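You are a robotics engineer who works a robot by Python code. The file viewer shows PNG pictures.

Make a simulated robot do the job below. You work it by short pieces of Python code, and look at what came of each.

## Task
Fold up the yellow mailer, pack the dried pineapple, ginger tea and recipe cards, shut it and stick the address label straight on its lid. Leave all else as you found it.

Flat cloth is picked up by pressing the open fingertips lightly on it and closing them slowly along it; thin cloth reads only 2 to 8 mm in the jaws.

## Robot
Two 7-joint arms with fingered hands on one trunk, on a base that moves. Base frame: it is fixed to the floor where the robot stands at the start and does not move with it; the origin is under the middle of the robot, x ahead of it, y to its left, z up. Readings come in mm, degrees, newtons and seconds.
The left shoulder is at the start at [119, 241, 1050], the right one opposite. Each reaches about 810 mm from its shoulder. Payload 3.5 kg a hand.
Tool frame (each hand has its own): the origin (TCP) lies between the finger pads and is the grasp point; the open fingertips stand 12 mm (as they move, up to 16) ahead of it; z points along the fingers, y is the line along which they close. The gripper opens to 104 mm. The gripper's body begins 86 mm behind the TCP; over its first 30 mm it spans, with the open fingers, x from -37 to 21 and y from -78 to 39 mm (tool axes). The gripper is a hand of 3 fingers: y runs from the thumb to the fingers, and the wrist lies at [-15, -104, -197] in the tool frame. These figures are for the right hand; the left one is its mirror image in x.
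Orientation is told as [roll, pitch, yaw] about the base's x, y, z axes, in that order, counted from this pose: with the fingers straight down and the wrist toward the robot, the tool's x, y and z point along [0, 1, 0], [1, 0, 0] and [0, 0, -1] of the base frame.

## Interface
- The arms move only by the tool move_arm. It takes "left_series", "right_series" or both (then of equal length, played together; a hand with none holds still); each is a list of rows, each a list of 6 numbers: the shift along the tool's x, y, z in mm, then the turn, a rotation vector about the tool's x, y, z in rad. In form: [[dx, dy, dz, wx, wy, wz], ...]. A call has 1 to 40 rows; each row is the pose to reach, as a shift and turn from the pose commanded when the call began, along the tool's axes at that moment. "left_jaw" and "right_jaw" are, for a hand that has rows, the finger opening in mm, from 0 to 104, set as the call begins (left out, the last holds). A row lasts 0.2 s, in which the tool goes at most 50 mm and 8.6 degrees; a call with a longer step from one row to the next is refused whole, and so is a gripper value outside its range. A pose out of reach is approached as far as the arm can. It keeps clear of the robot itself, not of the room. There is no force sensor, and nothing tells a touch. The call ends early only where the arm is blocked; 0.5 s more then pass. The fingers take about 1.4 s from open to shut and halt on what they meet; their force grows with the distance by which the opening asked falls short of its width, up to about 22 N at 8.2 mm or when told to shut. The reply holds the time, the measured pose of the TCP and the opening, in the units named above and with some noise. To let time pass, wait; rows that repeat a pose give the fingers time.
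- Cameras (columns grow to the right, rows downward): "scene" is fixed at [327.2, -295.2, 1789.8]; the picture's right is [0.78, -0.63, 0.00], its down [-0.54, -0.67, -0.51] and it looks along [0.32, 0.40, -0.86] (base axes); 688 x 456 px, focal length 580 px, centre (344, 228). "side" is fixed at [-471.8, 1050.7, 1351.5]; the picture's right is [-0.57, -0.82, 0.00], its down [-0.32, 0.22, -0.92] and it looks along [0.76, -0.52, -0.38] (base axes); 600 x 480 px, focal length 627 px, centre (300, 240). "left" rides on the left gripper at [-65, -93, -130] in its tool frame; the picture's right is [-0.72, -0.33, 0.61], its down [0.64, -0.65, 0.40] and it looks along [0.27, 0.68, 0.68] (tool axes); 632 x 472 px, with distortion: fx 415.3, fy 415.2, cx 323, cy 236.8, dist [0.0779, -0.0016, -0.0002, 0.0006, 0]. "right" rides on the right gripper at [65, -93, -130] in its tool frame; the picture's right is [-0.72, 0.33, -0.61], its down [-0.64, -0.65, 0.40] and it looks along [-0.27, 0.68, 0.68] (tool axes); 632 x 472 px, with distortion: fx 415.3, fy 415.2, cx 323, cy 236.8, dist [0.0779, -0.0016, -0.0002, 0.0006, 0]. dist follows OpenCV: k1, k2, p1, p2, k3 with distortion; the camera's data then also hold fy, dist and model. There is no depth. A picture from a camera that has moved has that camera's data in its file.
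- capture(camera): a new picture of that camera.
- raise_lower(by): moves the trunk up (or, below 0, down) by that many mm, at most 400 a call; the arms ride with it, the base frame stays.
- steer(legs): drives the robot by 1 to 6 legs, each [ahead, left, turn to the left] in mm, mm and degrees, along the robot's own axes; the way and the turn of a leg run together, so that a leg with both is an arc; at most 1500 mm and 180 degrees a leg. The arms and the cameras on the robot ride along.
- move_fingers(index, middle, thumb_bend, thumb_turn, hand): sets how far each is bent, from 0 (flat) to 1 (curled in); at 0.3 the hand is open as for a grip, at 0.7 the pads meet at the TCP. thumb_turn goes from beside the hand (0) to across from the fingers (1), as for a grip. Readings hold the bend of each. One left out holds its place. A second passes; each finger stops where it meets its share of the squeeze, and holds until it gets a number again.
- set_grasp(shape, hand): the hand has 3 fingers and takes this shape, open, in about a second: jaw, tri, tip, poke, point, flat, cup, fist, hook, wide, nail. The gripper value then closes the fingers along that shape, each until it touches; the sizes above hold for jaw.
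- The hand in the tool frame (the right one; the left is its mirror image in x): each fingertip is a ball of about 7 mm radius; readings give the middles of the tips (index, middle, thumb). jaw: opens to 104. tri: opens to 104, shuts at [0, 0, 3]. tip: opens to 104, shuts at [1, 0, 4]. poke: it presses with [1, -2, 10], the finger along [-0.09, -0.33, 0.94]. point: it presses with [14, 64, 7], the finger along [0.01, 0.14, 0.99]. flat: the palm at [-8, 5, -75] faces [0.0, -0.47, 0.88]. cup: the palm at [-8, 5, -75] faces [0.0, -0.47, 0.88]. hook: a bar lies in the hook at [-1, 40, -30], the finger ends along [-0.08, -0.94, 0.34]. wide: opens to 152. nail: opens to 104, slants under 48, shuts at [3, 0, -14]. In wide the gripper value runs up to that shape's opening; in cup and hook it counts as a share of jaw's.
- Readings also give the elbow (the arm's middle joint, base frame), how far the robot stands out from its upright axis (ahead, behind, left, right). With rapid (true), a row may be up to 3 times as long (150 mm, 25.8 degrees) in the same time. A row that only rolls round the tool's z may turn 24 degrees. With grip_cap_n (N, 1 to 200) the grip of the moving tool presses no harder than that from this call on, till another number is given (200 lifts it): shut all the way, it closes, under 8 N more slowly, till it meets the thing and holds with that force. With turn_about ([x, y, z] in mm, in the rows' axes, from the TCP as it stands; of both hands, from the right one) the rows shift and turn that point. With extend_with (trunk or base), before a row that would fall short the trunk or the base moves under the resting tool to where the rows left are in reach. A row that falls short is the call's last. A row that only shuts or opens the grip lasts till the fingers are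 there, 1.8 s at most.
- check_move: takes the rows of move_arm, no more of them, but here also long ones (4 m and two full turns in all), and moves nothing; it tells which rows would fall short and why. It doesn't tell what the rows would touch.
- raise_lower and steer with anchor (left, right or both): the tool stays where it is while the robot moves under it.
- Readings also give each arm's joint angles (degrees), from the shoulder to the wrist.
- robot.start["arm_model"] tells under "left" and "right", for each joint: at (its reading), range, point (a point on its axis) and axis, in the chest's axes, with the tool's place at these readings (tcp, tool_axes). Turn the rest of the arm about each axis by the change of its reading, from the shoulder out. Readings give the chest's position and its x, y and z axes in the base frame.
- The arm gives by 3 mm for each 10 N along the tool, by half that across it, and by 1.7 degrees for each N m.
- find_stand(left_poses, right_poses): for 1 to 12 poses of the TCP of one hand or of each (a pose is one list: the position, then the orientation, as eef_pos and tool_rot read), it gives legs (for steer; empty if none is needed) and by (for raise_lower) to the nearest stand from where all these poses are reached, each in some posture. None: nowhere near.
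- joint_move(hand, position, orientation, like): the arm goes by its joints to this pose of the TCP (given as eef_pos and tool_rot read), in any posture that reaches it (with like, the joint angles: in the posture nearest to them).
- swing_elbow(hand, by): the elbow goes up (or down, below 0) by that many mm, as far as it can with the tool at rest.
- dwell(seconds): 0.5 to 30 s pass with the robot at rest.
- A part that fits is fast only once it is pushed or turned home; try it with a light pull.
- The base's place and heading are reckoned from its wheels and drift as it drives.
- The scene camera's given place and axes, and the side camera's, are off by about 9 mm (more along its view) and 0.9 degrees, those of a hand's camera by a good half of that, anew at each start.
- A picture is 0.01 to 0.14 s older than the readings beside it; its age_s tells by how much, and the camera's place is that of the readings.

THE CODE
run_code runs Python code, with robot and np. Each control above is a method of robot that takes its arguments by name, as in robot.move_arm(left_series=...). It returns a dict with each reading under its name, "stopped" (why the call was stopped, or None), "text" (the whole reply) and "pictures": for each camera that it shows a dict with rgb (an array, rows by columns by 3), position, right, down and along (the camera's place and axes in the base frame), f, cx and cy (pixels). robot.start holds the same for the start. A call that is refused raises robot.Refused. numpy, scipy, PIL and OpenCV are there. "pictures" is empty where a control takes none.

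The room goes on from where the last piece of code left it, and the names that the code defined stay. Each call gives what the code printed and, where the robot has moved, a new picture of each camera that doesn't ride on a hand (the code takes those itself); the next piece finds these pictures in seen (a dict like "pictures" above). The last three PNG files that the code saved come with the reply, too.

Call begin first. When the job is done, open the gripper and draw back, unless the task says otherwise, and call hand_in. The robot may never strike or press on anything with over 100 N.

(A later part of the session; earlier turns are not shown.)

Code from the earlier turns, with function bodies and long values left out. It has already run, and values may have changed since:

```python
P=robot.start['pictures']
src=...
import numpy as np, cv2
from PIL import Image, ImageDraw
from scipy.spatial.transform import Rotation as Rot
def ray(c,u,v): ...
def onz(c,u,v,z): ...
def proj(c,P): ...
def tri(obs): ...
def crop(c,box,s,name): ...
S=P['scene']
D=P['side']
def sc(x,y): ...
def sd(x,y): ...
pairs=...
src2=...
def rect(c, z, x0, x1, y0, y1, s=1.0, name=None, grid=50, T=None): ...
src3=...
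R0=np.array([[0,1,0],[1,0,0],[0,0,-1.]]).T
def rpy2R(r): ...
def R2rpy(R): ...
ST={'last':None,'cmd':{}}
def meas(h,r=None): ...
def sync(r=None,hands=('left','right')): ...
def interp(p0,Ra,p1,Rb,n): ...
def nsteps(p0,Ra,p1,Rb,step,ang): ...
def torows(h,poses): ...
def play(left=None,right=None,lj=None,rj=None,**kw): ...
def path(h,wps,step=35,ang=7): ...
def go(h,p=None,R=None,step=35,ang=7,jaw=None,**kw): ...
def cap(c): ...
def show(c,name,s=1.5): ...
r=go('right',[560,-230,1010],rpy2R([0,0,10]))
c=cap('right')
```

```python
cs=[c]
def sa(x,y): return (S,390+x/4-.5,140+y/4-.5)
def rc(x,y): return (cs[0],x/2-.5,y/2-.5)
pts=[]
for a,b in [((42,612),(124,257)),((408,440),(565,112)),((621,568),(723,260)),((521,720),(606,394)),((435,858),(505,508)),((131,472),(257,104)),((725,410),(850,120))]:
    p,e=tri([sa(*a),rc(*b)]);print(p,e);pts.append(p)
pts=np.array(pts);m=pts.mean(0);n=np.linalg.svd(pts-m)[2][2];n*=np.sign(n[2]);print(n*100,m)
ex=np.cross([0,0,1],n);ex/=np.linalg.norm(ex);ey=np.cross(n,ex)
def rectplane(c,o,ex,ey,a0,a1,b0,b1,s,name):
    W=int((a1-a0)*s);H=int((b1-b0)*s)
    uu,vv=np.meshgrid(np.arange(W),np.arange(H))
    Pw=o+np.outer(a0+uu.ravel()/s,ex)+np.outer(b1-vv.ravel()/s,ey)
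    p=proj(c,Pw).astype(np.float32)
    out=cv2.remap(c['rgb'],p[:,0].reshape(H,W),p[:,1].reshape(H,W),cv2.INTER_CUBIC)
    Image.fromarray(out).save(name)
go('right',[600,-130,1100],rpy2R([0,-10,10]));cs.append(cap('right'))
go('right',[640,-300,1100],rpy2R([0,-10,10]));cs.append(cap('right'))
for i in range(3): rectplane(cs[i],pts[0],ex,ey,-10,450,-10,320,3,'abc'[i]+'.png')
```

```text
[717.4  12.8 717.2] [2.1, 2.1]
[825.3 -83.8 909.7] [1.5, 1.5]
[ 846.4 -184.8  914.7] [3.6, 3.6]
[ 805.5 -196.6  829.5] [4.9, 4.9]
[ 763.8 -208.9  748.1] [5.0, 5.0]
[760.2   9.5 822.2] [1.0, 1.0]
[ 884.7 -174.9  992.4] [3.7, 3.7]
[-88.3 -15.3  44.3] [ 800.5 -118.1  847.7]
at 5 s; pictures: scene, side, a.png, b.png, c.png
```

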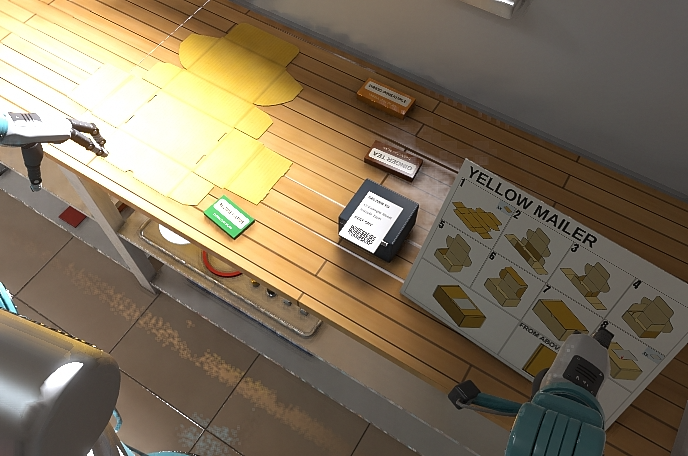

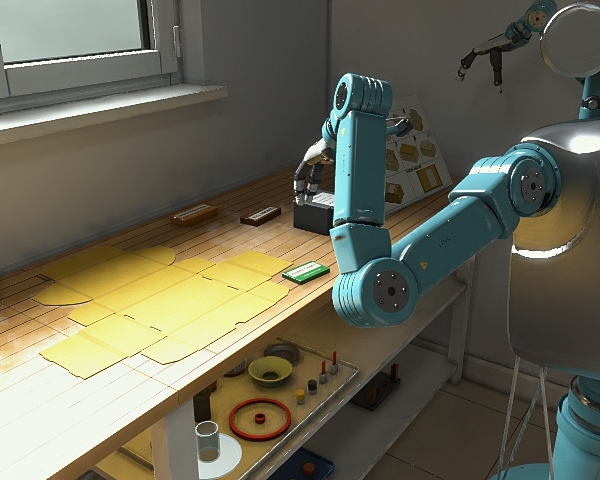

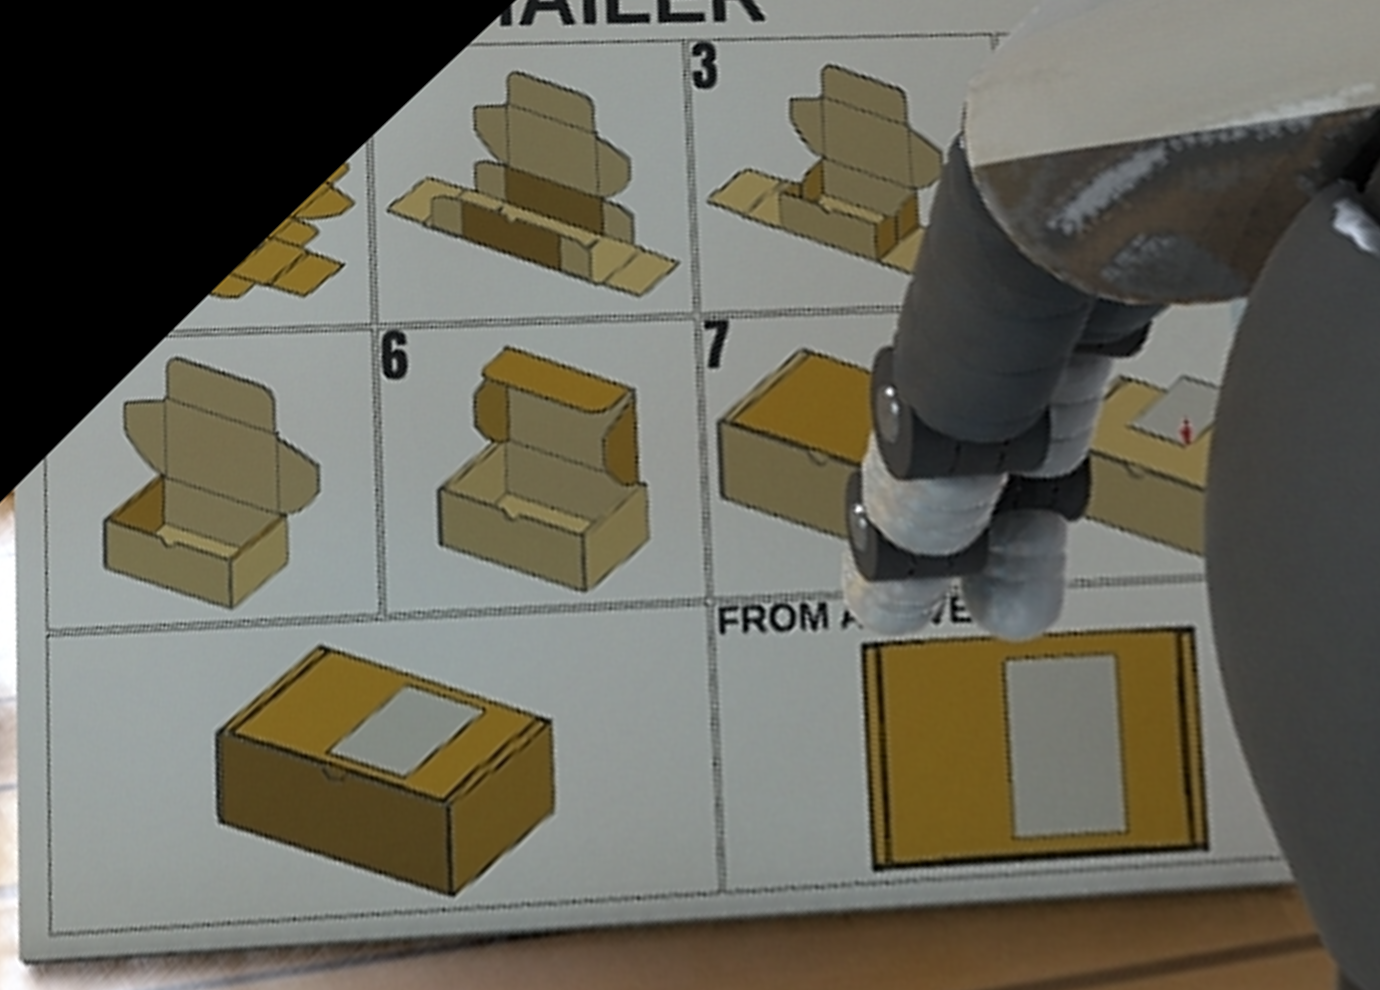

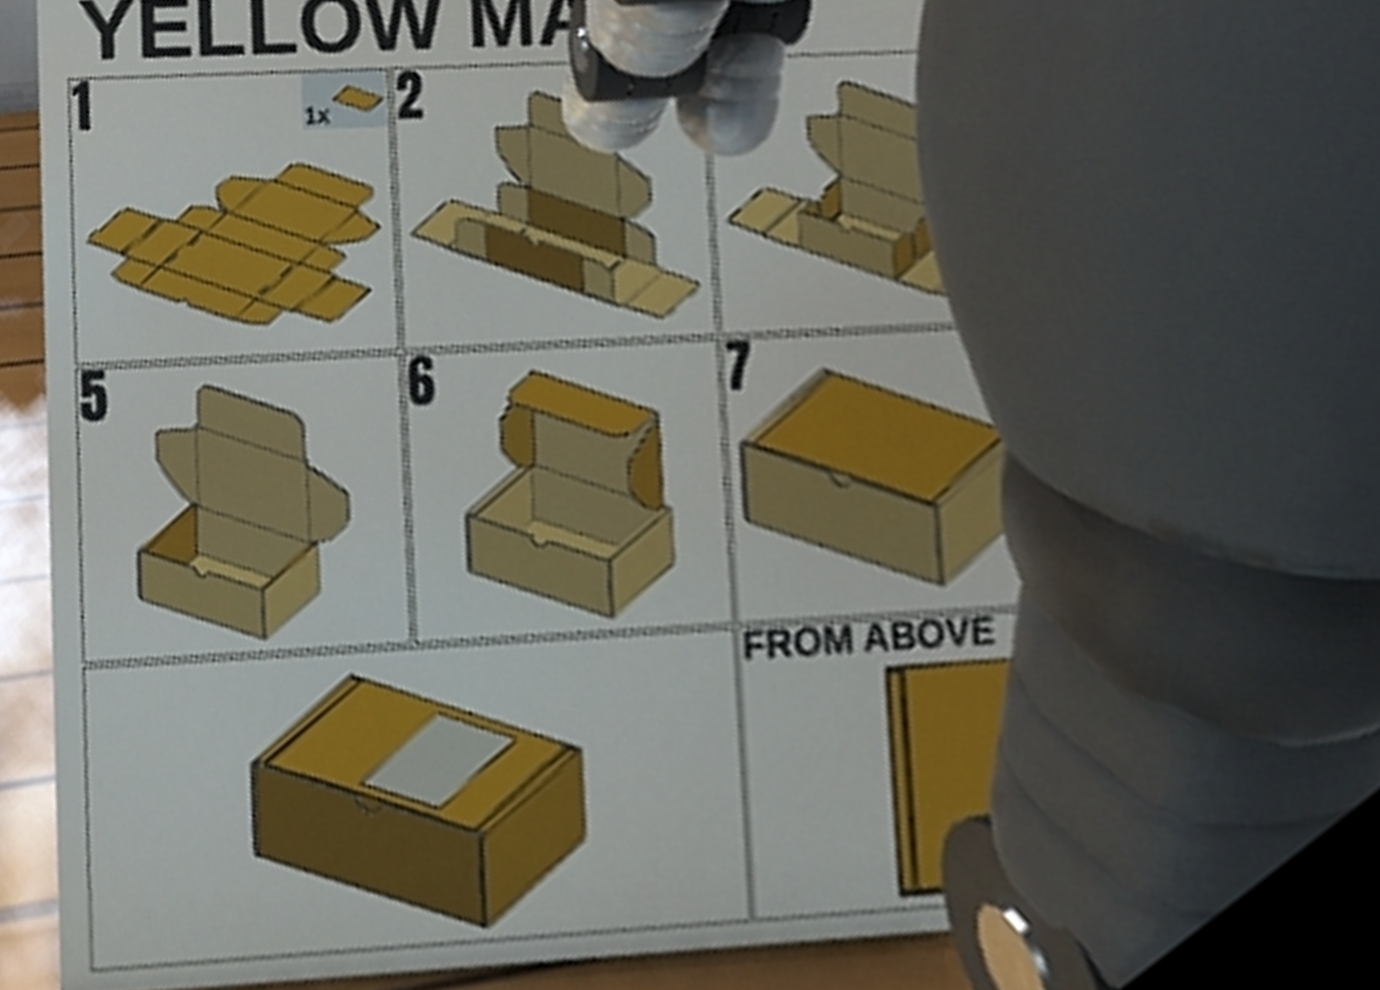

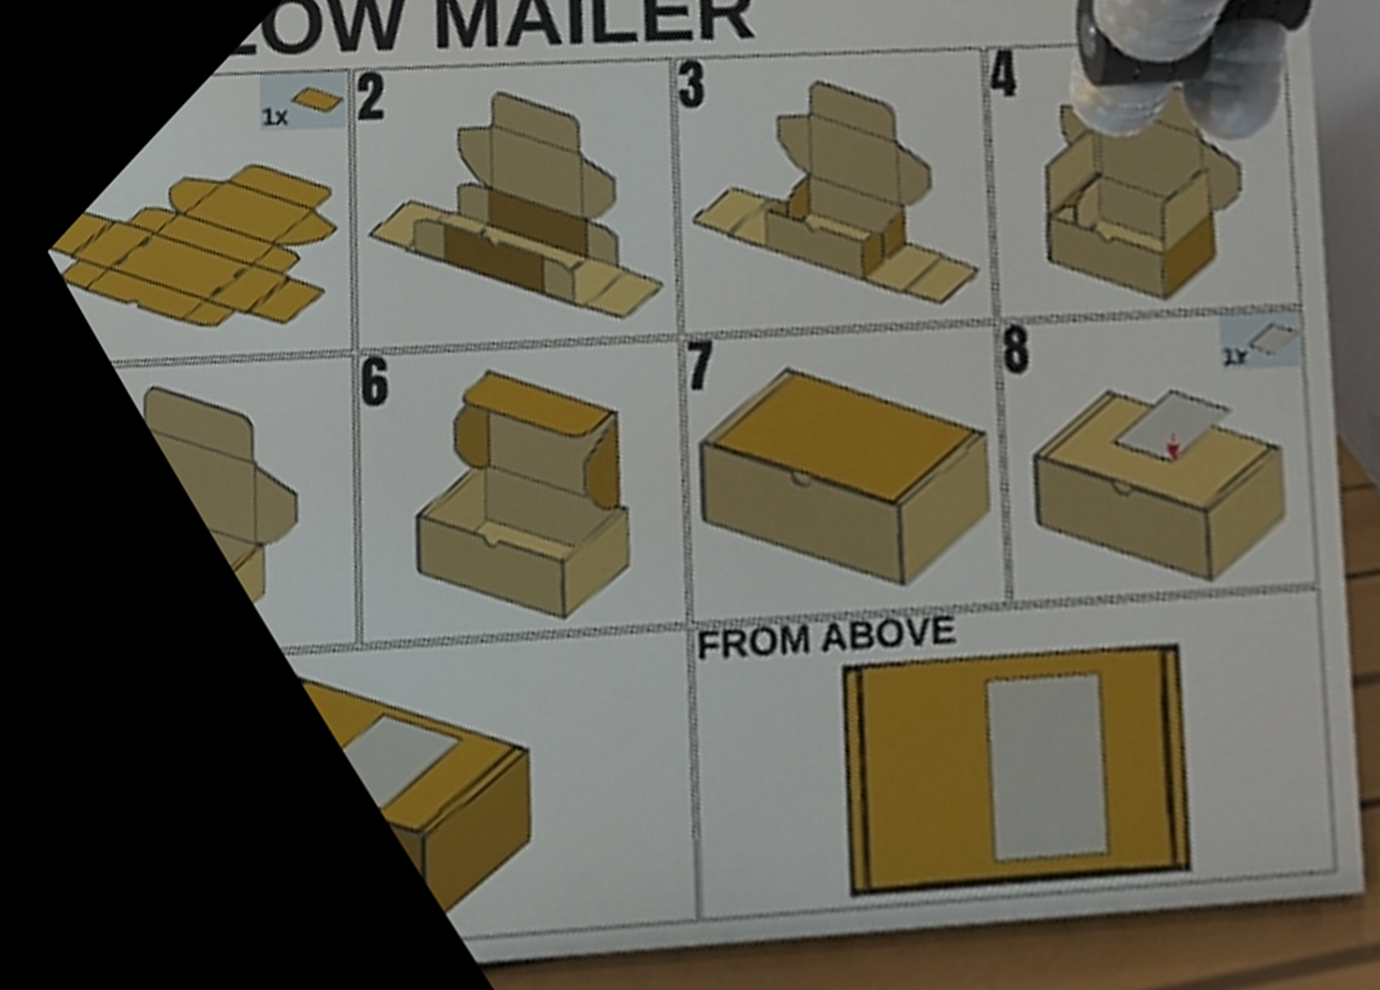

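```python
go('right',[420,-300,1020],rpy2R([0,0,0]))
r=robot.raise_lower(by=150);sync(r)
r=robot.steer(legs=[[0,0,17.8],[130,415,0]]);sync(r)
print(r['text'])
```

```text
clock: 12.9
left_eef_pos: [186.0, 946.6, 1144.5]
left_tool_rot: [-0.1, -0.2, 17.2]
left_grip_width: 103.7
left_shape: jaw
left_bend: [0.3, 0.3, 0.3, 0.97]
left_fingertips: [[-6.0, 57.8, 2.8], [11.2, 57.3, 3.8], [0.0, -58.6, 1.7]]
left_joint angles: [9.2, 67.7, 51.4, 129.5, 84.3, -111.8, 22.8]
left_elbow: [-76.7, 961.0, 1108.8]
right_eef_pos: [490.2, 269.7, 1170.5]
right_tool_rot: [0.1, 0.0, 17.0]
right_grip_width: 103.7
right_shape: jaw
right_bend: [0.3, 0.3, 0.3, 0.97]
right_fingertips: [[6.0, 57.9, 3.2], [-11.0, 58.5, 3.7], [-0.6, -58.6, 1.9]]
right_joint angles: [84.2, 64.9, -35.5, 127.7, -101.2, 107.0, -128.3]
right_elbow: [353.1, 6.0, 1194.1]
trunk travel left (down, up): [-300.0, 454.0]
robot x, y, heading: [1.5, 429.3, 17.5]
stands out: [496.0, 240.0, 597.0, 581.0]
chest position: [44.2, 444.6, 1205.7]
chest axes: [[0.9473, 0.294, -0.1275], [-0.2965, 0.955, -0.0004], [0.1217, 0.0382, 0.9918]]
at 13 s; pictures: scene, side
```

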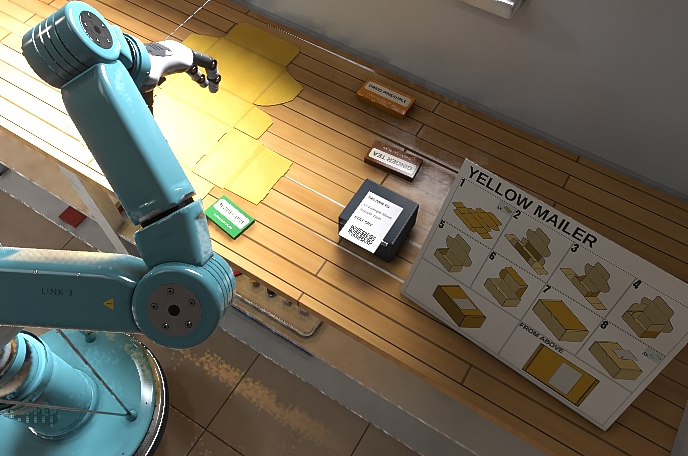

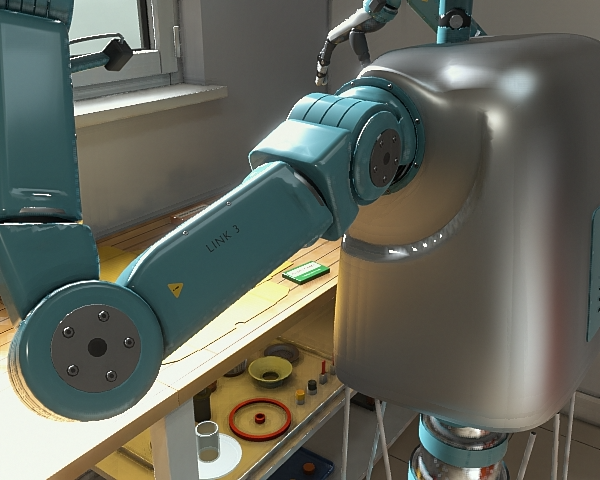

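```python
src4='''
WF=[570.,619.,17.8]
def Rz(a): return Rot.from_euler('z',a,degrees=True).as_matrix()
def Ry(a): return Rot.from_euler('y',a,degrees=True).as_matrix()
def Rx(a): return Rot.from_euler('x',a,degrees=True).as_matrix()
def W2B(p): return np.array(p,float)@Rz(WF[2]).T+np.array([WF[0],WF[1],0])
def B2W(p): return (np.array(p,float)-np.array([WF[0],WF[1],0]))@Rz(WF[2])
def RW(r=0,p=0,y=0): return Rz(WF[2])@rpy2R([r,p,y])
def camW(c):
    c=dict(c);c['position']=B2W(c['position'])
    for k in('right','down','along'): c[k]=np.array(c[k])@Rz(WF[2])
    return c
def stat(hs=('left','right')):
    r=ST['last']
    for h in hs:
        p,R=meas(h);pc,Rc=ST['cmd'][h]
        tips=B2W(p+np.array(r[h+'_fingertips'])@R.T)
        print(h,'W',B2W(p),'rpy',R2rpy(Rz(-WF[2])@R),'err',(p-pc)@Rz(WF[2]),'w',r[h+'_grip_width'],'tips',*tips,'q',np.array(r[h+'_joint angles']).round(),'elb',B2W(r[h+'_elbow']).round())
'''
open('lib.py','a').write(src4); exec(src4)
r=robot.steer(legs=[[70,0,0]]);sync(r)
print(r['robot x, y, heading'],B2W(r['robot x, y, heading']))
play(left=path('left',[(W2B([-130,230,1020]),RW(0,0,0))]),right=path('right',[(W2B([-130,-230,1020]),RW(0,0,0))]))
stat()
cl=cap('left');cr=cap('right');show(cl,'a.png');show(cr,'b.png')
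```

```text
[65.9, 455.3, 17.3] [-530.    -1.8   17.3]
left W [-162.5  326.8 1079.6] rpy [ 0.1 -0.1 -0.6] err [-32.5  96.8  59.6] w 103.7 tips [-104.7  320.2 1076.9] [-105.1  337.4 1075.9] [-221.1  327.4 1077.8] q [ -3.  82.  34. 144.  76. -87.  49.] elb [-441.  535. 1172.]
right W [-128.  -244.3 1048.9] rpy [-0.2 -0.1 -0.1] err [  2.  -14.3  28.9] w 103.7 tips [ -70.1 -238.4 1045.8] [ -69.5 -255.4 1045.3] [-186.6 -244.8 1046.9] q [  71.   63.  -50.  144. -120.   98. -112.] elb [-323. -508. 1150.]
at 15 s; pictures: scene, side, a.png, b.png
```

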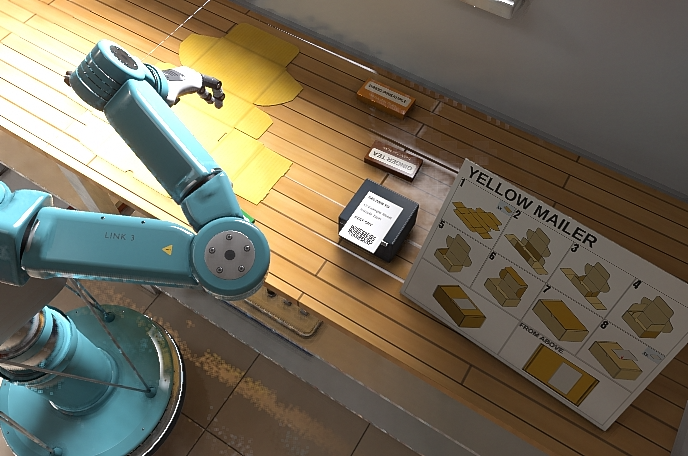

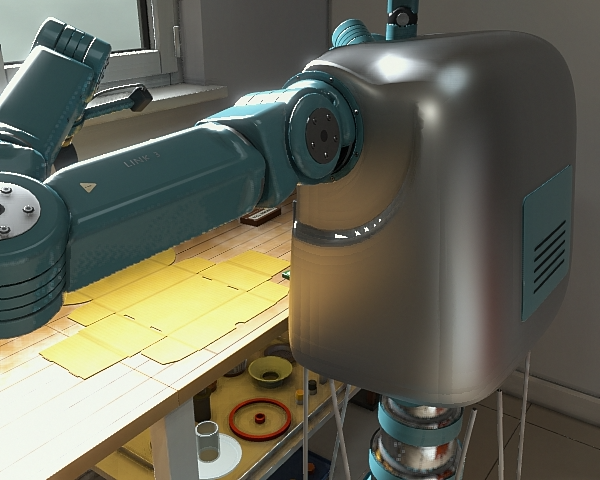

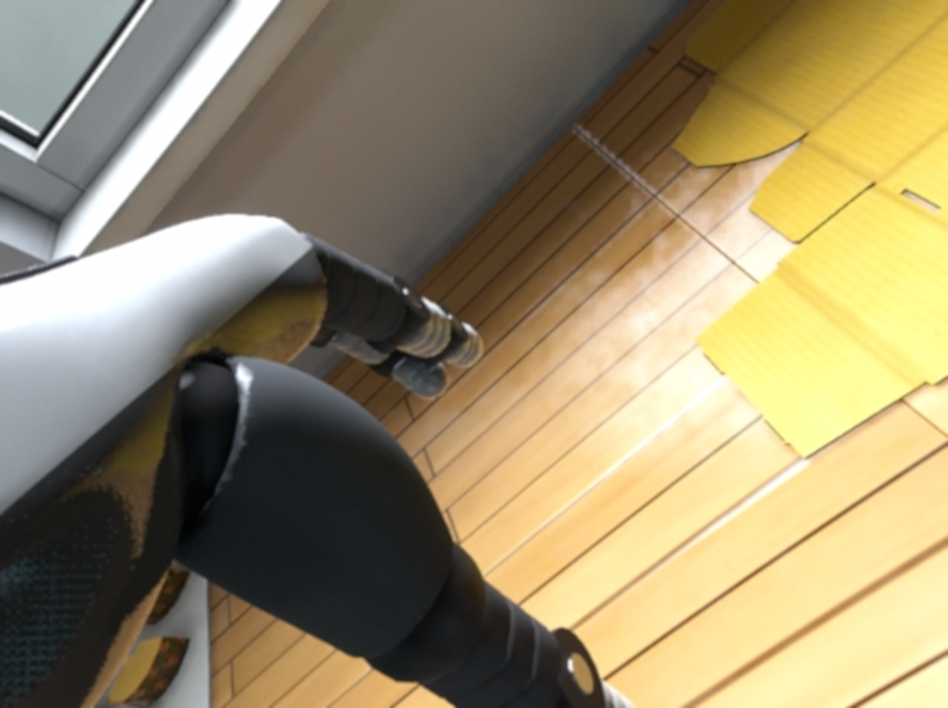

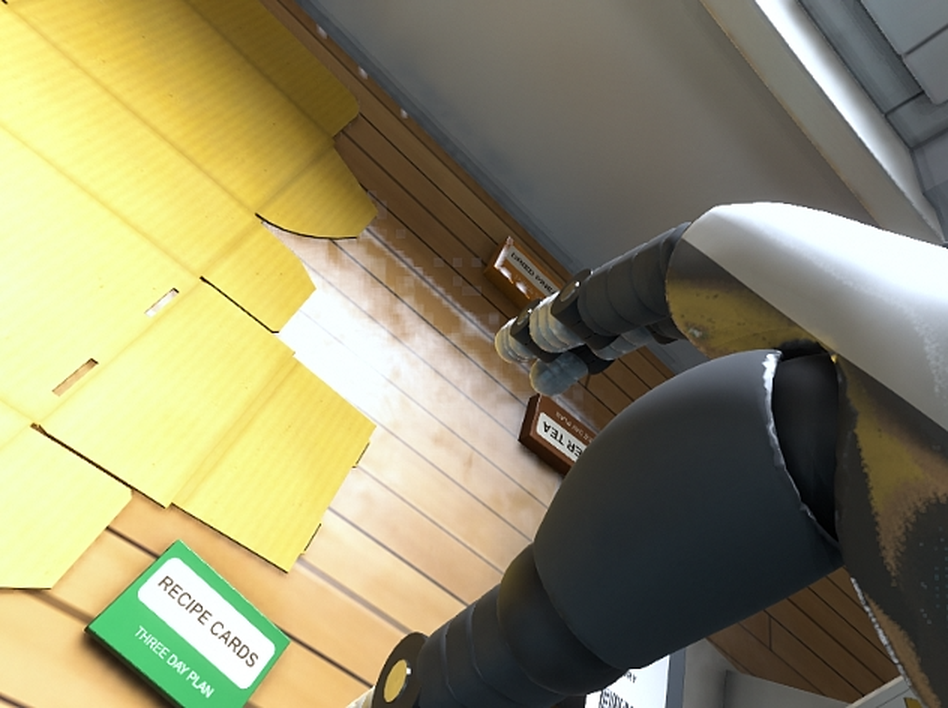

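```python
r=ST['last'];print(r['text']);print(r.keys())
src5='''
from scipy.optimize import least_squares
AM=robot.start['arm_model']
def chest(r=None):
    r=r or ST['last']; return np.array(r['chest position'],float),np.array(r['chest axes'],float).T
def _rv(a,t):
    K=np.array([[0,-a[2],a[1]],[a[2],0,-a[0]],[-a[1],a[0],0]]);return np.eye(3)+np.sin(t)*K+(1-np.cos(t))*K@K
def fk(h,q,ch=None,full=False):
    m=AM[h];R=np.eye(3);t=np.zeros(3);pts=[]
    for i in range(7):
        a=np.array(m['axis'][i]);a=a/np.linalg.norm(a);p=np.array(m['point'][i])
        pts.append(R@p+t)
        Ri=_rv(a,np.radians(q[i]-m['at'][i]));t=t+R@(p-Ri@p);R=R@Ri
    cp,cR=ch or chest()
    P=cp+cR@(R@np.array(m['tcp'])+t);RR=cR@R@np.array(m['tool_axes']).T
    if full: return P,RR,cp+np.array(pts)@cR.T
    return P,RR
def ik(h,p,R,q0=None,ch=None,margin=4,wreg=0.02):
    rg=np.array(AM[h]['range']);lo=rg[:,0]+margin;hi=rg[:,1]-margin
    q0=np.array(ST['last'][h+'_joint angles'] if q0 is None else q0,float);q0=np.clip(q0,lo+.01,hi-.01)
    ch=ch or chest()
    def f(q):
        P,RR=fk(h,q,ch);return np.r_[P-p,200*Rot.from_matrix(RR.T@R).as_rotvec(),wreg*(q-q0)]
    s=least_squares(f,q0,bounds=(lo,hi),max_nfev=60)
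    return s.x,float(np.linalg.norm(s.fun[:6]))
'''
open('lib.py','a').write(src5); exec(src5)
for h in('left','right'):
    print(fk(h,r[h+'_joint angles'])[0],r[h+'_eef_pos'],R2rpy(fk(h,r[h+'_joint angles'])[1]),r[h+'_tool_rot'])
    print(B2W(fk(h,r[h+'_joint angles'],full=True)[2]))
```

```text
clock: 15.4
left_eef_pos: [315.4, 880.5, 1079.6]
left_tool_rot: [0.1, -0.1, 17.2]
left_grip_width: 103.7
left_shape: jaw
left_bend: [0.3, 0.3, 0.3, 0.97]
left_fingertips: [[-6.0, 57.8, 2.8], [11.2, 57.3, 3.8], [0.0, -58.6, 1.7]]
left_joint angles: [-3.0, 81.6, 34.5, 144.0, 75.9, -86.9, 48.8]
left_elbow: [-13.6, 993.0, 1172.3]
left hand out of reach, approached as far as the arm can: row 4 (row 4: joint 4 at its end (1 is at the shoulder); short by 12.0 mm and 0.0 degrees)
right_eef_pos: [522.8, 347.3, 1048.9]
right_tool_rot: [-0.2, -0.1, 17.7]
right_grip_width: 103.7
right_shape: jaw
right_bend: [0.3, 0.3, 0.3, 0.97]
right_fingertips: [[6.0, 57.9, 3.2], [-11.0, 58.5, 3.7], [-0.6, -58.6, 1.9]]
right_joint angles: [71.4, 63.3, -49.7, 143.6, -119.6, 97.7, -111.7]
right_elbow: [418.1, 36.6, 1150.4]
left joints allow a turn about the tool's z of: [220.0, 0.0]
right joints allow a turn about the tool's z of: [300.0, -40.0]
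trunk travel left (down, up): [-300.0, 454.0]
robot x, y, heading: [66.3, 455.4, 17.3]
stands out: [479.0, 240.0, 611.0, 568.0]
chest position: [111.6, 466.0, 1205.8]
chest axes: [[0.9472, 0.2943, -0.1271], [-0.2967, 0.955, -0.0003], [0.1213, 0.038, 0.9919]]
dict_keys(['stopped', 'text', 'clock', 'left_eef_pos', 'left_tool_rot', 'left_grip_width', 'left_shape', 'left_bend', 'left_fingertips', 'left_joint angles', 'left_elbow', 'left hand out of reach, approached as far as the arm can', 'right_eef_pos', 'right_tool_rot', 'right_grip_width', 'right_shape', 'right_bend', 'right_fingertips', 'right_joint angles', 'right_elbow', "left joints allow a turn about the tool's z of", "right joints allow a turn about the tool's z of", 'trunk travel left (down, up)', 'robot x, y, heading', 'stands out', 'chest position', 'chest axes', 'pictures'])
[ 316.5  881.1 1079.9] [315.4, 880.5, 1079.6] [ 0.  -0.2 17.3] [0.1, -0.1, 17.2]
[[-461.8  167.8 1203.2]
 [-461.1  234.8 1203.2]
 [-462.6  324.3 1190.2]
 [-440.   535.3 1171.4]
 [-370.1  486.3 1209.9]
 [-266.1  343.1 1276.9]
 [-232.9  342.8 1233.1]]
[ 522.5  347.3 1049.4] [522.8, 347.3, 1048.9] [-0.1 -0.1 17.6] [-0.2, -0.1, 17.7]
[[-465.  -179.2 1203.3]
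 [-465.7 -246.2 1203.3]
 [-429.8 -327.4 1185.6]
 [-320.5 -507.2 1152.4]
 [-273.8 -432.8 1184.6]
 [-233.2 -258.5 1246.4]
 [-200.  -258.7 1202.6]]
at 15 s; pictures: none, as the robot has not moved
```

```python
src6='''
def play(left=None,right=None,lj=None,rj=None,**kw):
    ser={h:s for h,s in (('left',left),('right',right)) if s}
    n=max(len(s) for s in ser.values())
    for h in ser: ser[h]=list(ser[h])+[ser[h][-1]]*(n-len(ser[h]))
    for i in range(0,n,40):
        a=dict(kw)
        for h in ser: a[h+'_series']=torows(h,ser[h][i:i+40])
        if i==0:
            if lj is not None: a['left_jaw']=lj
            if rj is not None: a['right_jaw']=rj
        r=robot.move_arm(**a); ST['last']=r
        odd=[k for k in r if k not in STD and 'allow a turn' not in k]
        for k in odd: print('NOTE',k,r[k])
        if r['stopped'] or any('reach' in k or 'short' in k for k in odd):
            print('STOPPED',r['stopped']); sync(r,tuple(ser)); r['bad']=True; return r
        for h in ser: ST['cmd'][h]=ser[h][i:i+40][-1]
    r['bad']=False
    return r
STD=set(robot.start.keys())
def gw(h,p=None,R=None,**kw): return go(h,None if p is None else W2B(p),R,**kw)
def pw(h,wps,step=35,ang=7): return path(h,[(None if w[0] is None else W2B(w[0]),)+tuple(w[1:]) for w in wps],step,ang)
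def shape(h,s):
    r=robot.set_grasp(shape=s,hand=h);ST['last']=r;return r
def fing(h,**k):
    r=robot.move_fingers(hand=h,**k);ST['last']=r;return r
'''
open('lib.py','a').write(src6); exec(src6)
sync()
views={'left':[cl],'right':[cr]}
r=robot.steer(legs=[[-50,0,0]]);sync(r)
views={'left':[],'right':[]}
play(left=pw('left',[([-60,300,1020],RW(0,0,0))]),right=pw('right',[([-60,-300,1020],RW(0,0,0))]))
for p,rp in [([-80,-130,1020],(0,0,10)),([-20,-120,980],(0,15,10)),([40,-150,980],(0,0,25)),([-100,-230,960],(0,10,0))]:
    gw('right',p,RW(*rp));stat(['right']);views['right'].append(cap('right'))
gw('right',[-60,-300,1020],RW())
for p,rp in [([-80,130,1020],(0,0,-10)),([-20,120,980],(0,15,-10)),([40,150,980],(0,0,-25)),([-100,230,960],(0,10,0))]:
    gw('left',p,RW(*rp));stat(['left']);views['left'].append(cap('left'))
gw('left',[-60,300,1020],RW())
def tile(cs,name,s=1):
    ims=[Image.fromarray(c['rgb']) if isinstance(c,dict) else c for c in cs];w,h=ims[0].size
    o=Image.new('RGB',(w*2,h*((len(ims)+1)//2)))
    for i,m in enumerate(ims): o.paste(m,((i%2)*w,(i//2)*h))
    o.resize((int(o.width*s),int(o.height*s)),Image.LANCZOS).save(name)
tile(views['right'],'a.png');tile(views['left'],'b.png')
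```

```text
right W [ -80.4 -130.7 1019.3] rpy [-0.   0.1  9.6] err [-0.4 -0.7 -0.7] w 103.7 tips [ -24.3 -115.1 1016. ] [ -20.9 -131.8 1015.5] [-138.1 -141.  1017.5] q [  75.   36.  -61.  118. -132.   94. -122.] elb [-277. -408. 1118.]
right W [ -20.8 -119.5  979.1] rpy [ 0.2 15.2  9.9] err [-0.8  0.5 -0.9] w 103.7 tips [  32.4 -104.1  960.9] [  35.7 -120.7  960.2] [ -76.9 -129.8  992.6] q [  79.   24.  -64.   86. -124.   90. -137.] elb [-240. -348. 1129.]
right W [  39.8 -150.4  978.7] rpy [ 0.1 -0.1 24.8] err [-0.2 -0.4 -1.3] w 103.7 tips [  89.9 -120.6  975.6] [  97.6 -135.8  975.1] [ -13.1 -175.5  976.7] q [  75.   31.  -60.   84. -124.   70. -160.] elb [-262. -381. 1112.]
right W [-100.4 -231.1  959.7] rpy [ 0.  10.2 -0.1] err [-0.4 -1.1 -0.3] w 103.7 tips [ -44.  -225.2  946.3] [ -43.5 -242.2  945.7] [-158.5 -231.6  968.2] q [  67.   51.  -59.  118. -127.   90. -123.] elb [-330. -462. 1108.]
left W [ -80.4  130.5 1022.1] rpy [  0.1  -0.1 -10.2] err [-0.4  0.5  2.1] w 103.7 tips [ -24.6  114.4 1019.4] [ -22.1  131.4 1018.4] [-138.1  140.9 1020.3] q [-48. 143.  52. 120.  66. -52.  84.] elb [-288.  395. 1331.]
NOTE left hand out of reach, approached as far as the arm can row 3 (row 3: joint 1, 2 at its end (1 is at the shoulder); short by 19.0 mm and 4.0 degrees)
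STOPPED None
left W [-36.  124.9 992. ] rpy [ -0.1  11.  -10.2] err [0. 0. 0.] w 103.7 tips [ 18.2 109.  978.2] [ 20.6 126.1 977.3] [ -93.   135.1 1001.5] q [-67. 147.  68.  98.  79. -61.  60.] elb [-249.  376. 1267.]
left W [ 39.8 151.  979.9] rpy [  0.1   0.  -24.9] err [-0.2  1.  -0.1] w 103.7 tips [ 89.7 121.2 977.1] [ 96.4 137.  976.1] [-13.4 175.6 978.2] q [-68. 146.  61.  85.  84. -38.  34.] elb [-253.  383. 1260.]
left W [-99.9 231.2 960.4] rpy [ 0.1  9.8 -0. ] err [0.1 1.2 0.4] w 103.7 tips [-43.4 225.2 947.8] [-44.1 242.4 946.9] [-157.9  231.2  968.7] q [-54. 130.  47. 118.  67. -54.  76.] elb [-319.  451. 1290.]
at 31 s; pictures: scene, side, a.png, b.png
```

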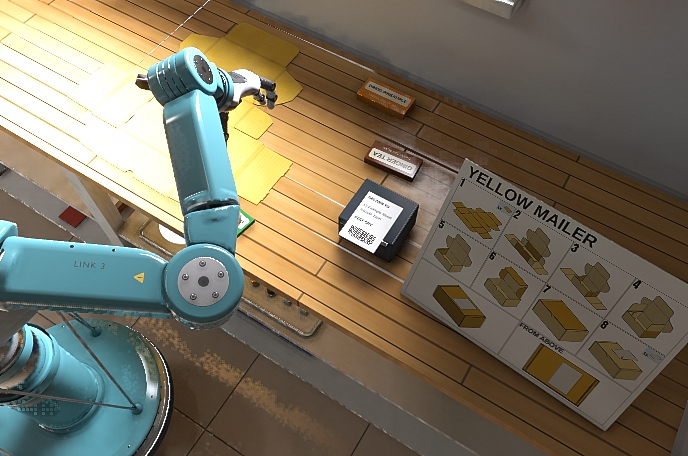

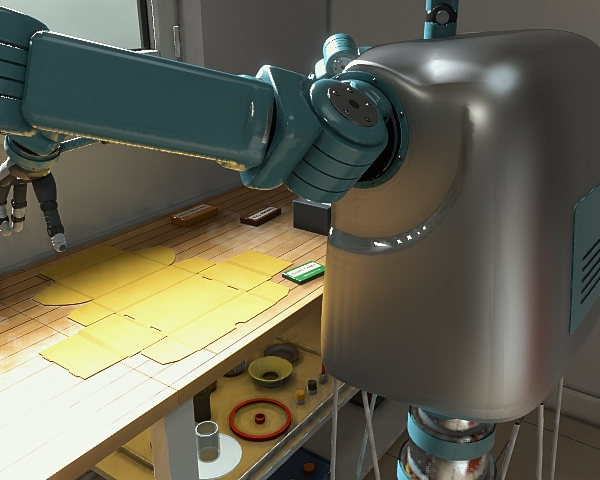

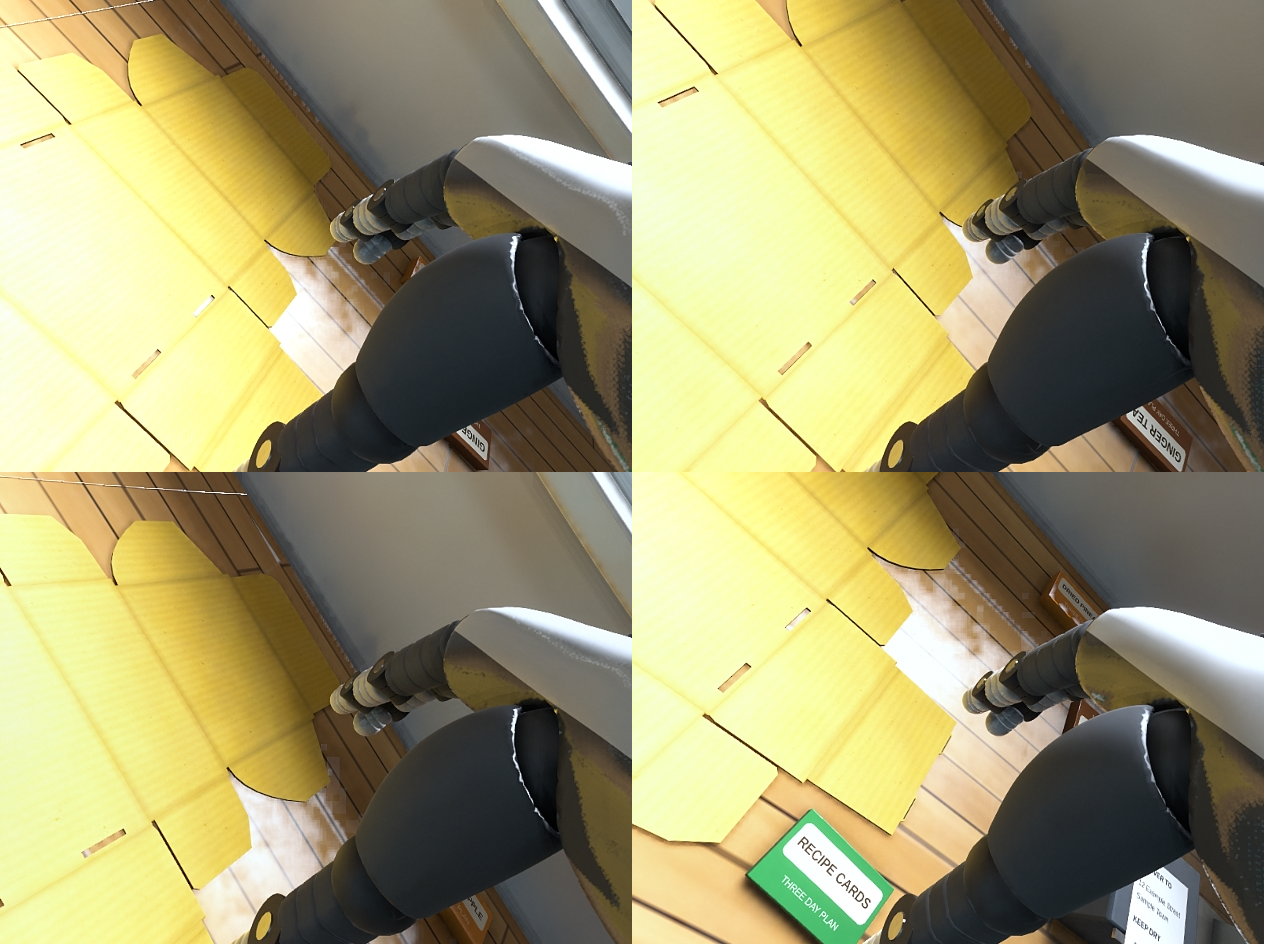

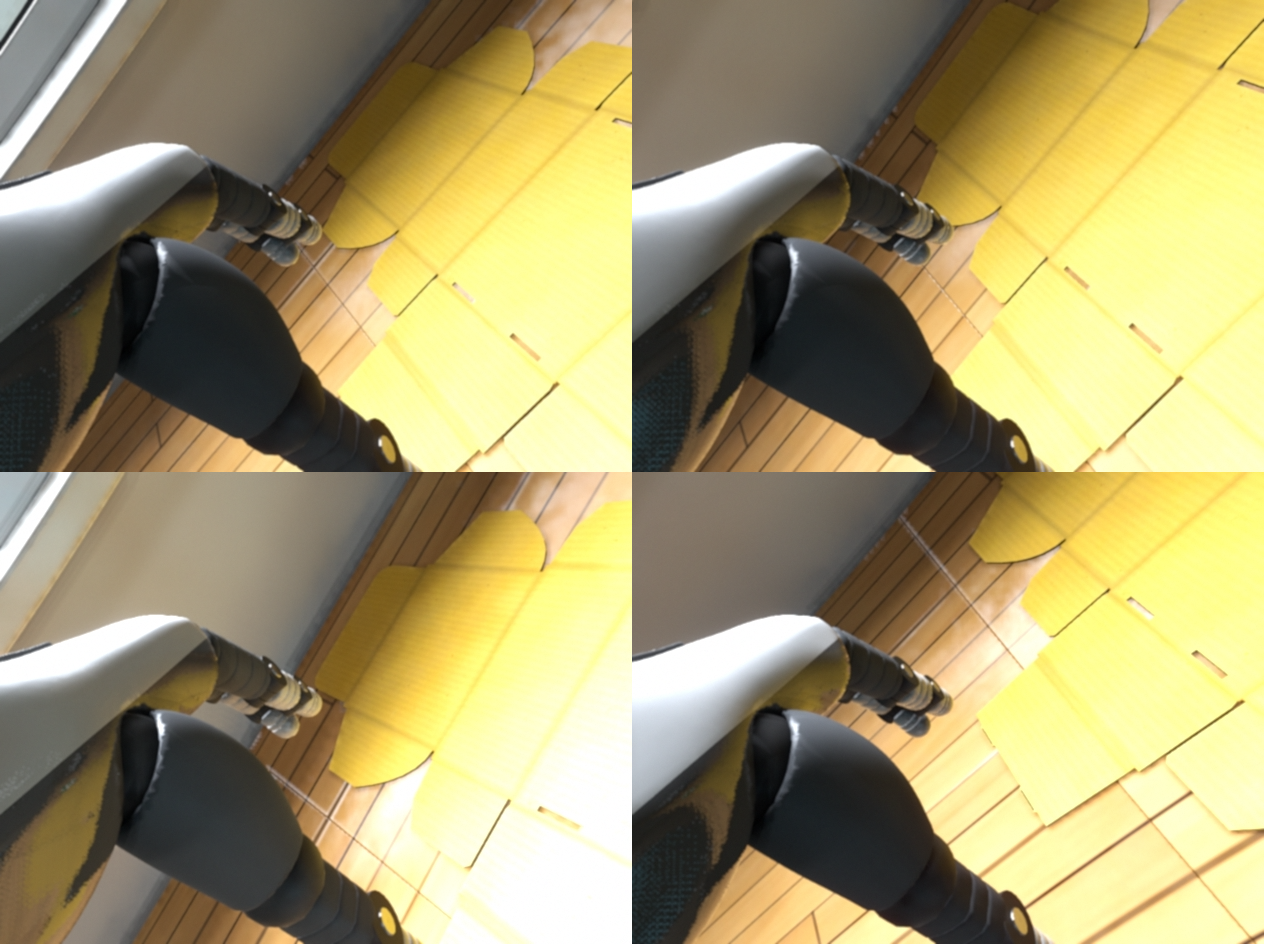

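```python
obs={('right',0):dict(P1=(141,104),P2=(70,124),P3=(265,240),P4=(229,287),P5=(118,402),SLf=(38,140),SRf=(204,306),SRn=(147,364)),
('right',1):dict(P1=(169,46),P2=(85,74),P3=(309,212),P4=(261,269),P5=(130,400),SLf=(46,97),SRf=(231,292),SRn=(163,358)),
('right',2):dict(P1=(116,113),P2=(10,113),P3=(228,296),P4=(153,349),SRf=(104,371)),
('right',3):dict(P3=(237,76),P4=(195,127),P5=(74,244),SRf=(166,147),SRn=(103,205)),
('left',0):dict(P3=(524,94),P4=(597,110),P1=(398,231),P2=(437,275),P6=(557,384),SLf=(464,292),SLn=(525,347)),
('left',1):dict(P3=(504,47),P4=(588,69),P1=(369,207),P2=(414,259),P6=(549,378),SLf=(445,278),SLn=(514,338)),
('left',2):dict(P3=(541,99),P1=(433,279),P2=(509,328),SLf=(559,345)),
('left',3):dict(P1=(432,68),P2=(477,117),P6=(610,229),SLf=(508,135),SLn=(578,192))}
src7='''
def adj(c,x):
    c=dict(c);M=np.stack([c['right'],c['down'],c['along']],1)
    c['position']=np.array(c['position'])+M@x[:3];M=M@Rot.from_rotvec(np.radians(x[3:6])).as_matrix()
    c['right'],c['down'],c['along']=M.T;return c
'''
exec(src7);open('lib.py','a').write(src7)
names=sorted({n for o in obs.values() for n in o})
p0=np.array([tri([(camW(views[h][i]),*o[n]) for (h,i),o in obs.items() if n in o])[0] for n in names])
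print(dict(zip(names,p0)))
def f(x):
    X=x[12:].reshape(-1,3);res=[]
    for (h,i),o in obs.items():
        c=adj(camW(views[h][i]),x[:6] if h=='left' else x[6:12])
        for n,uv in o.items(): res+=list((proj(c,X[names.index(n)])[0]-(np.array(uv)-.5))/1.0)
    res+=list(x[:12]/np.array([3,3,3,.35,.35,.35]*2))
    res+=list((X[:,2]-X[:,2].mean())/0.7)
    return np.array(res)
s=least_squares(f,np.r_[np.zeros(12),p0.ravel()])
np.set_printoptions(precision=2);print(s.x[:12],np.sqrt(np.mean(s.fun**2)),np.sqrt(np.diag(np.linalg.inv(s.jac.T@s.jac)))[:15]);np.set_printoptions(precision=1)
for n,p in zip(names,s.x[12:].reshape(-1,3)): print(n,p)
CAL={'left':s.x[:6],'right':s.x[6:12]}
q=np.array(ST['last']['right_joint angles']);qm=q*np.array([1,1,-1,1,-1,-1,-1]);print(q,B2W(fk('left',qm)[0]),R2rpy(fk('left',qm)[1]))
r=robot.joint_move(hand='left',position=list(W2B([-60,300,1020])),orientation=list(R2rpy(RW())),like=list(qm));sync(r);stat()
```

```text
{'P1': array([146.6,  91.3, 756.9]), 'P2': array([ 65. ,  99. , 757.2]), 'P3': array([ 150.5, -114.2,  753.6]), 'P4': array([  66.5, -121.8,  756. ]), 'P5': array([ -80.9, -123.4,  764.6]), 'P6': array([-85.9,  98.5, 772.2]), 'SLf': array([ 27.5,  93.6, 760.8]), 'SLn': array([-52.2,  93.4, 771.9]), 'SRf': array([  27.7, -117.8,  765.3]), 'SRn': array([ -46.8, -117.7,  766.7])}
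[-0.29 -7.88 -1.26  0.51 -0.28 -0.37  6.01 -0.91  0.73 -0.04  0.3   0.01] 0.819471559685396 [1.76 1.74 1.2  0.2  0.21 0.15 1.78 1.72 1.19 0.19 0.21 0.15 1.27 1.43
 1.47]
P1 [149.5  83.8 768.3]
P2 [ 69.   91.3 768.2]
P3 [ 150.9 -118.4  767.6]
P4 [  69.2 -125.9  767.9]
P5 [ -75.7 -127.9  767.9]
P6 [-75.8  90.6 768.5]
SLf [ 33.1  86.4 769.1]
SLn [-41.2  85.4 768.5]
SRf [  33.3 -121.9  768.1]
SRn [ -41.  -122.2  768.1]
[  68.    60.3  -52.2  115.6 -125.1   81.3 -133.1] [-435.9  348.6 1521.6] [-119.5    0.1    7. ]
left W [ -59.8  299.8 1021. ] rpy [-0.1 -0.1 -0. ] err [0. 0. 0.] w 103.7 tips [  -2.   293.8 1018.3] [  -2.5  311.  1017.3] [-118.4  299.8 1019.2] q [ 55.  57. -34. 116.  52. -88.  41.] elb [-361.  478. 1105.]
right W [ -61.8 -300.5 1019.4] rpy [0.1 0.  0. ] err [0. 0. 0.] w 103.7 tips [  -3.9 -294.5 1016.2] [  -3.3 -311.5 1015.7] [-120.4 -301.1 1017.5] q [  68.   60.  -52.  116. -125.   82. -133.] elb [-361. -499. 1139.]
at 35 s; pictures: scene, side
```

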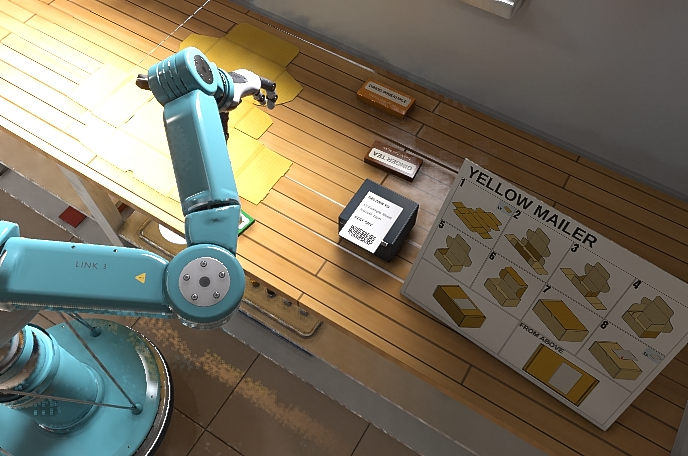

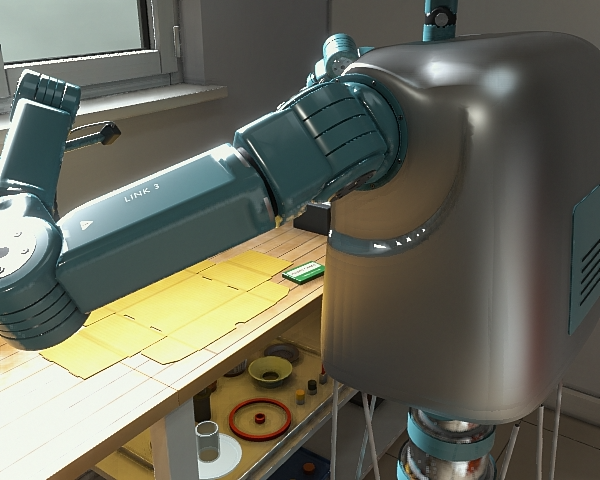

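```python
PB={n:W2B(p) for n,p in zip(names,s.x[12:].reshape(-1,3))}
cB=np.mean([PB[n] for n in('P2','P4','P5','P6')],0);WF[:]=[cB[0],cB[1],17.9]
print(WF,{n:B2W(p) for n,p in PB.items()})
src8='''
def cw(c,h): return adj(camW(c),CAL[h])
def snap(h): return cw(cap(h),h)
'''
exec(src8);open('lib.py','a').write(src8)
# fixed cameras: fit to the blank's points
fo={'scene':dict(P4=sc(738,511),P5=sc(570,686),P2=sc(447,355),P6=sc(270,511),P3=sc(815,414),P1=sc(548,278)),
'side':dict(P4=sd(710,373),P5=sd(908,446),P2=sd(383,532),P6=sd(588,625),P3=sd(598,342),P1=sd(290,479))}
for k,o in fo.items():
    def f(x):
        c=adj(camW(P[k]),x);return np.r_[np.concatenate([proj(c,B2W(PB[n]))[0]-np.array(v[1:]) for n,v in o.items()])/0.6,x/np.array([10,10,10,.7,.7,.7])]
    s2=least_squares(f,np.zeros(6));CAL[k]=s2.x;print(k,s2.x,np.abs(s2.fun[:-6]).max())
rect(cw(views['right'][3],'right'),768,-200,250,-420,30,2.5,'a.png',50)
rect(cw(views['left'][0],'left'),768,-180,420,-250,320,2,'b.png',50)
rect(cw(P['side'],'side'),768,-220,420,-420,320,1.7,'c.png',50)
```

```text
[np.float64(572.3377491016935), np.float64(600.8854492307559), 17.9] {'P1': array([153. , 101.5, 768.3]), 'P2': array([ 72.5, 109.1, 768.2]), 'P3': array([ 154.1, -100.7,  767.6]), 'P4': array([  72.3, -108.1,  767.9]), 'P5': array([ -72.6, -109.8,  767.9]), 'P6': array([-72.3, 108.7, 768.5]), 'SLf': array([ 36.6, 104.3, 769.1]), 'SLn': array([-37.7, 103.4, 768.5]), 'SRf': array([  36.4, -104. ,  768.1]), 'SRn': array([ -37.9, -104.2,  768.1])}
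scene [-0.1  9.6  3.6 -0.2  0.4 -0. ] 0.8701403022737016
side [ 3.5 -8.8  4.7 -0.1  0.4  0.5] 1.0836076027825925
at 35 s; pictures: a.png, b.png, c.png
```

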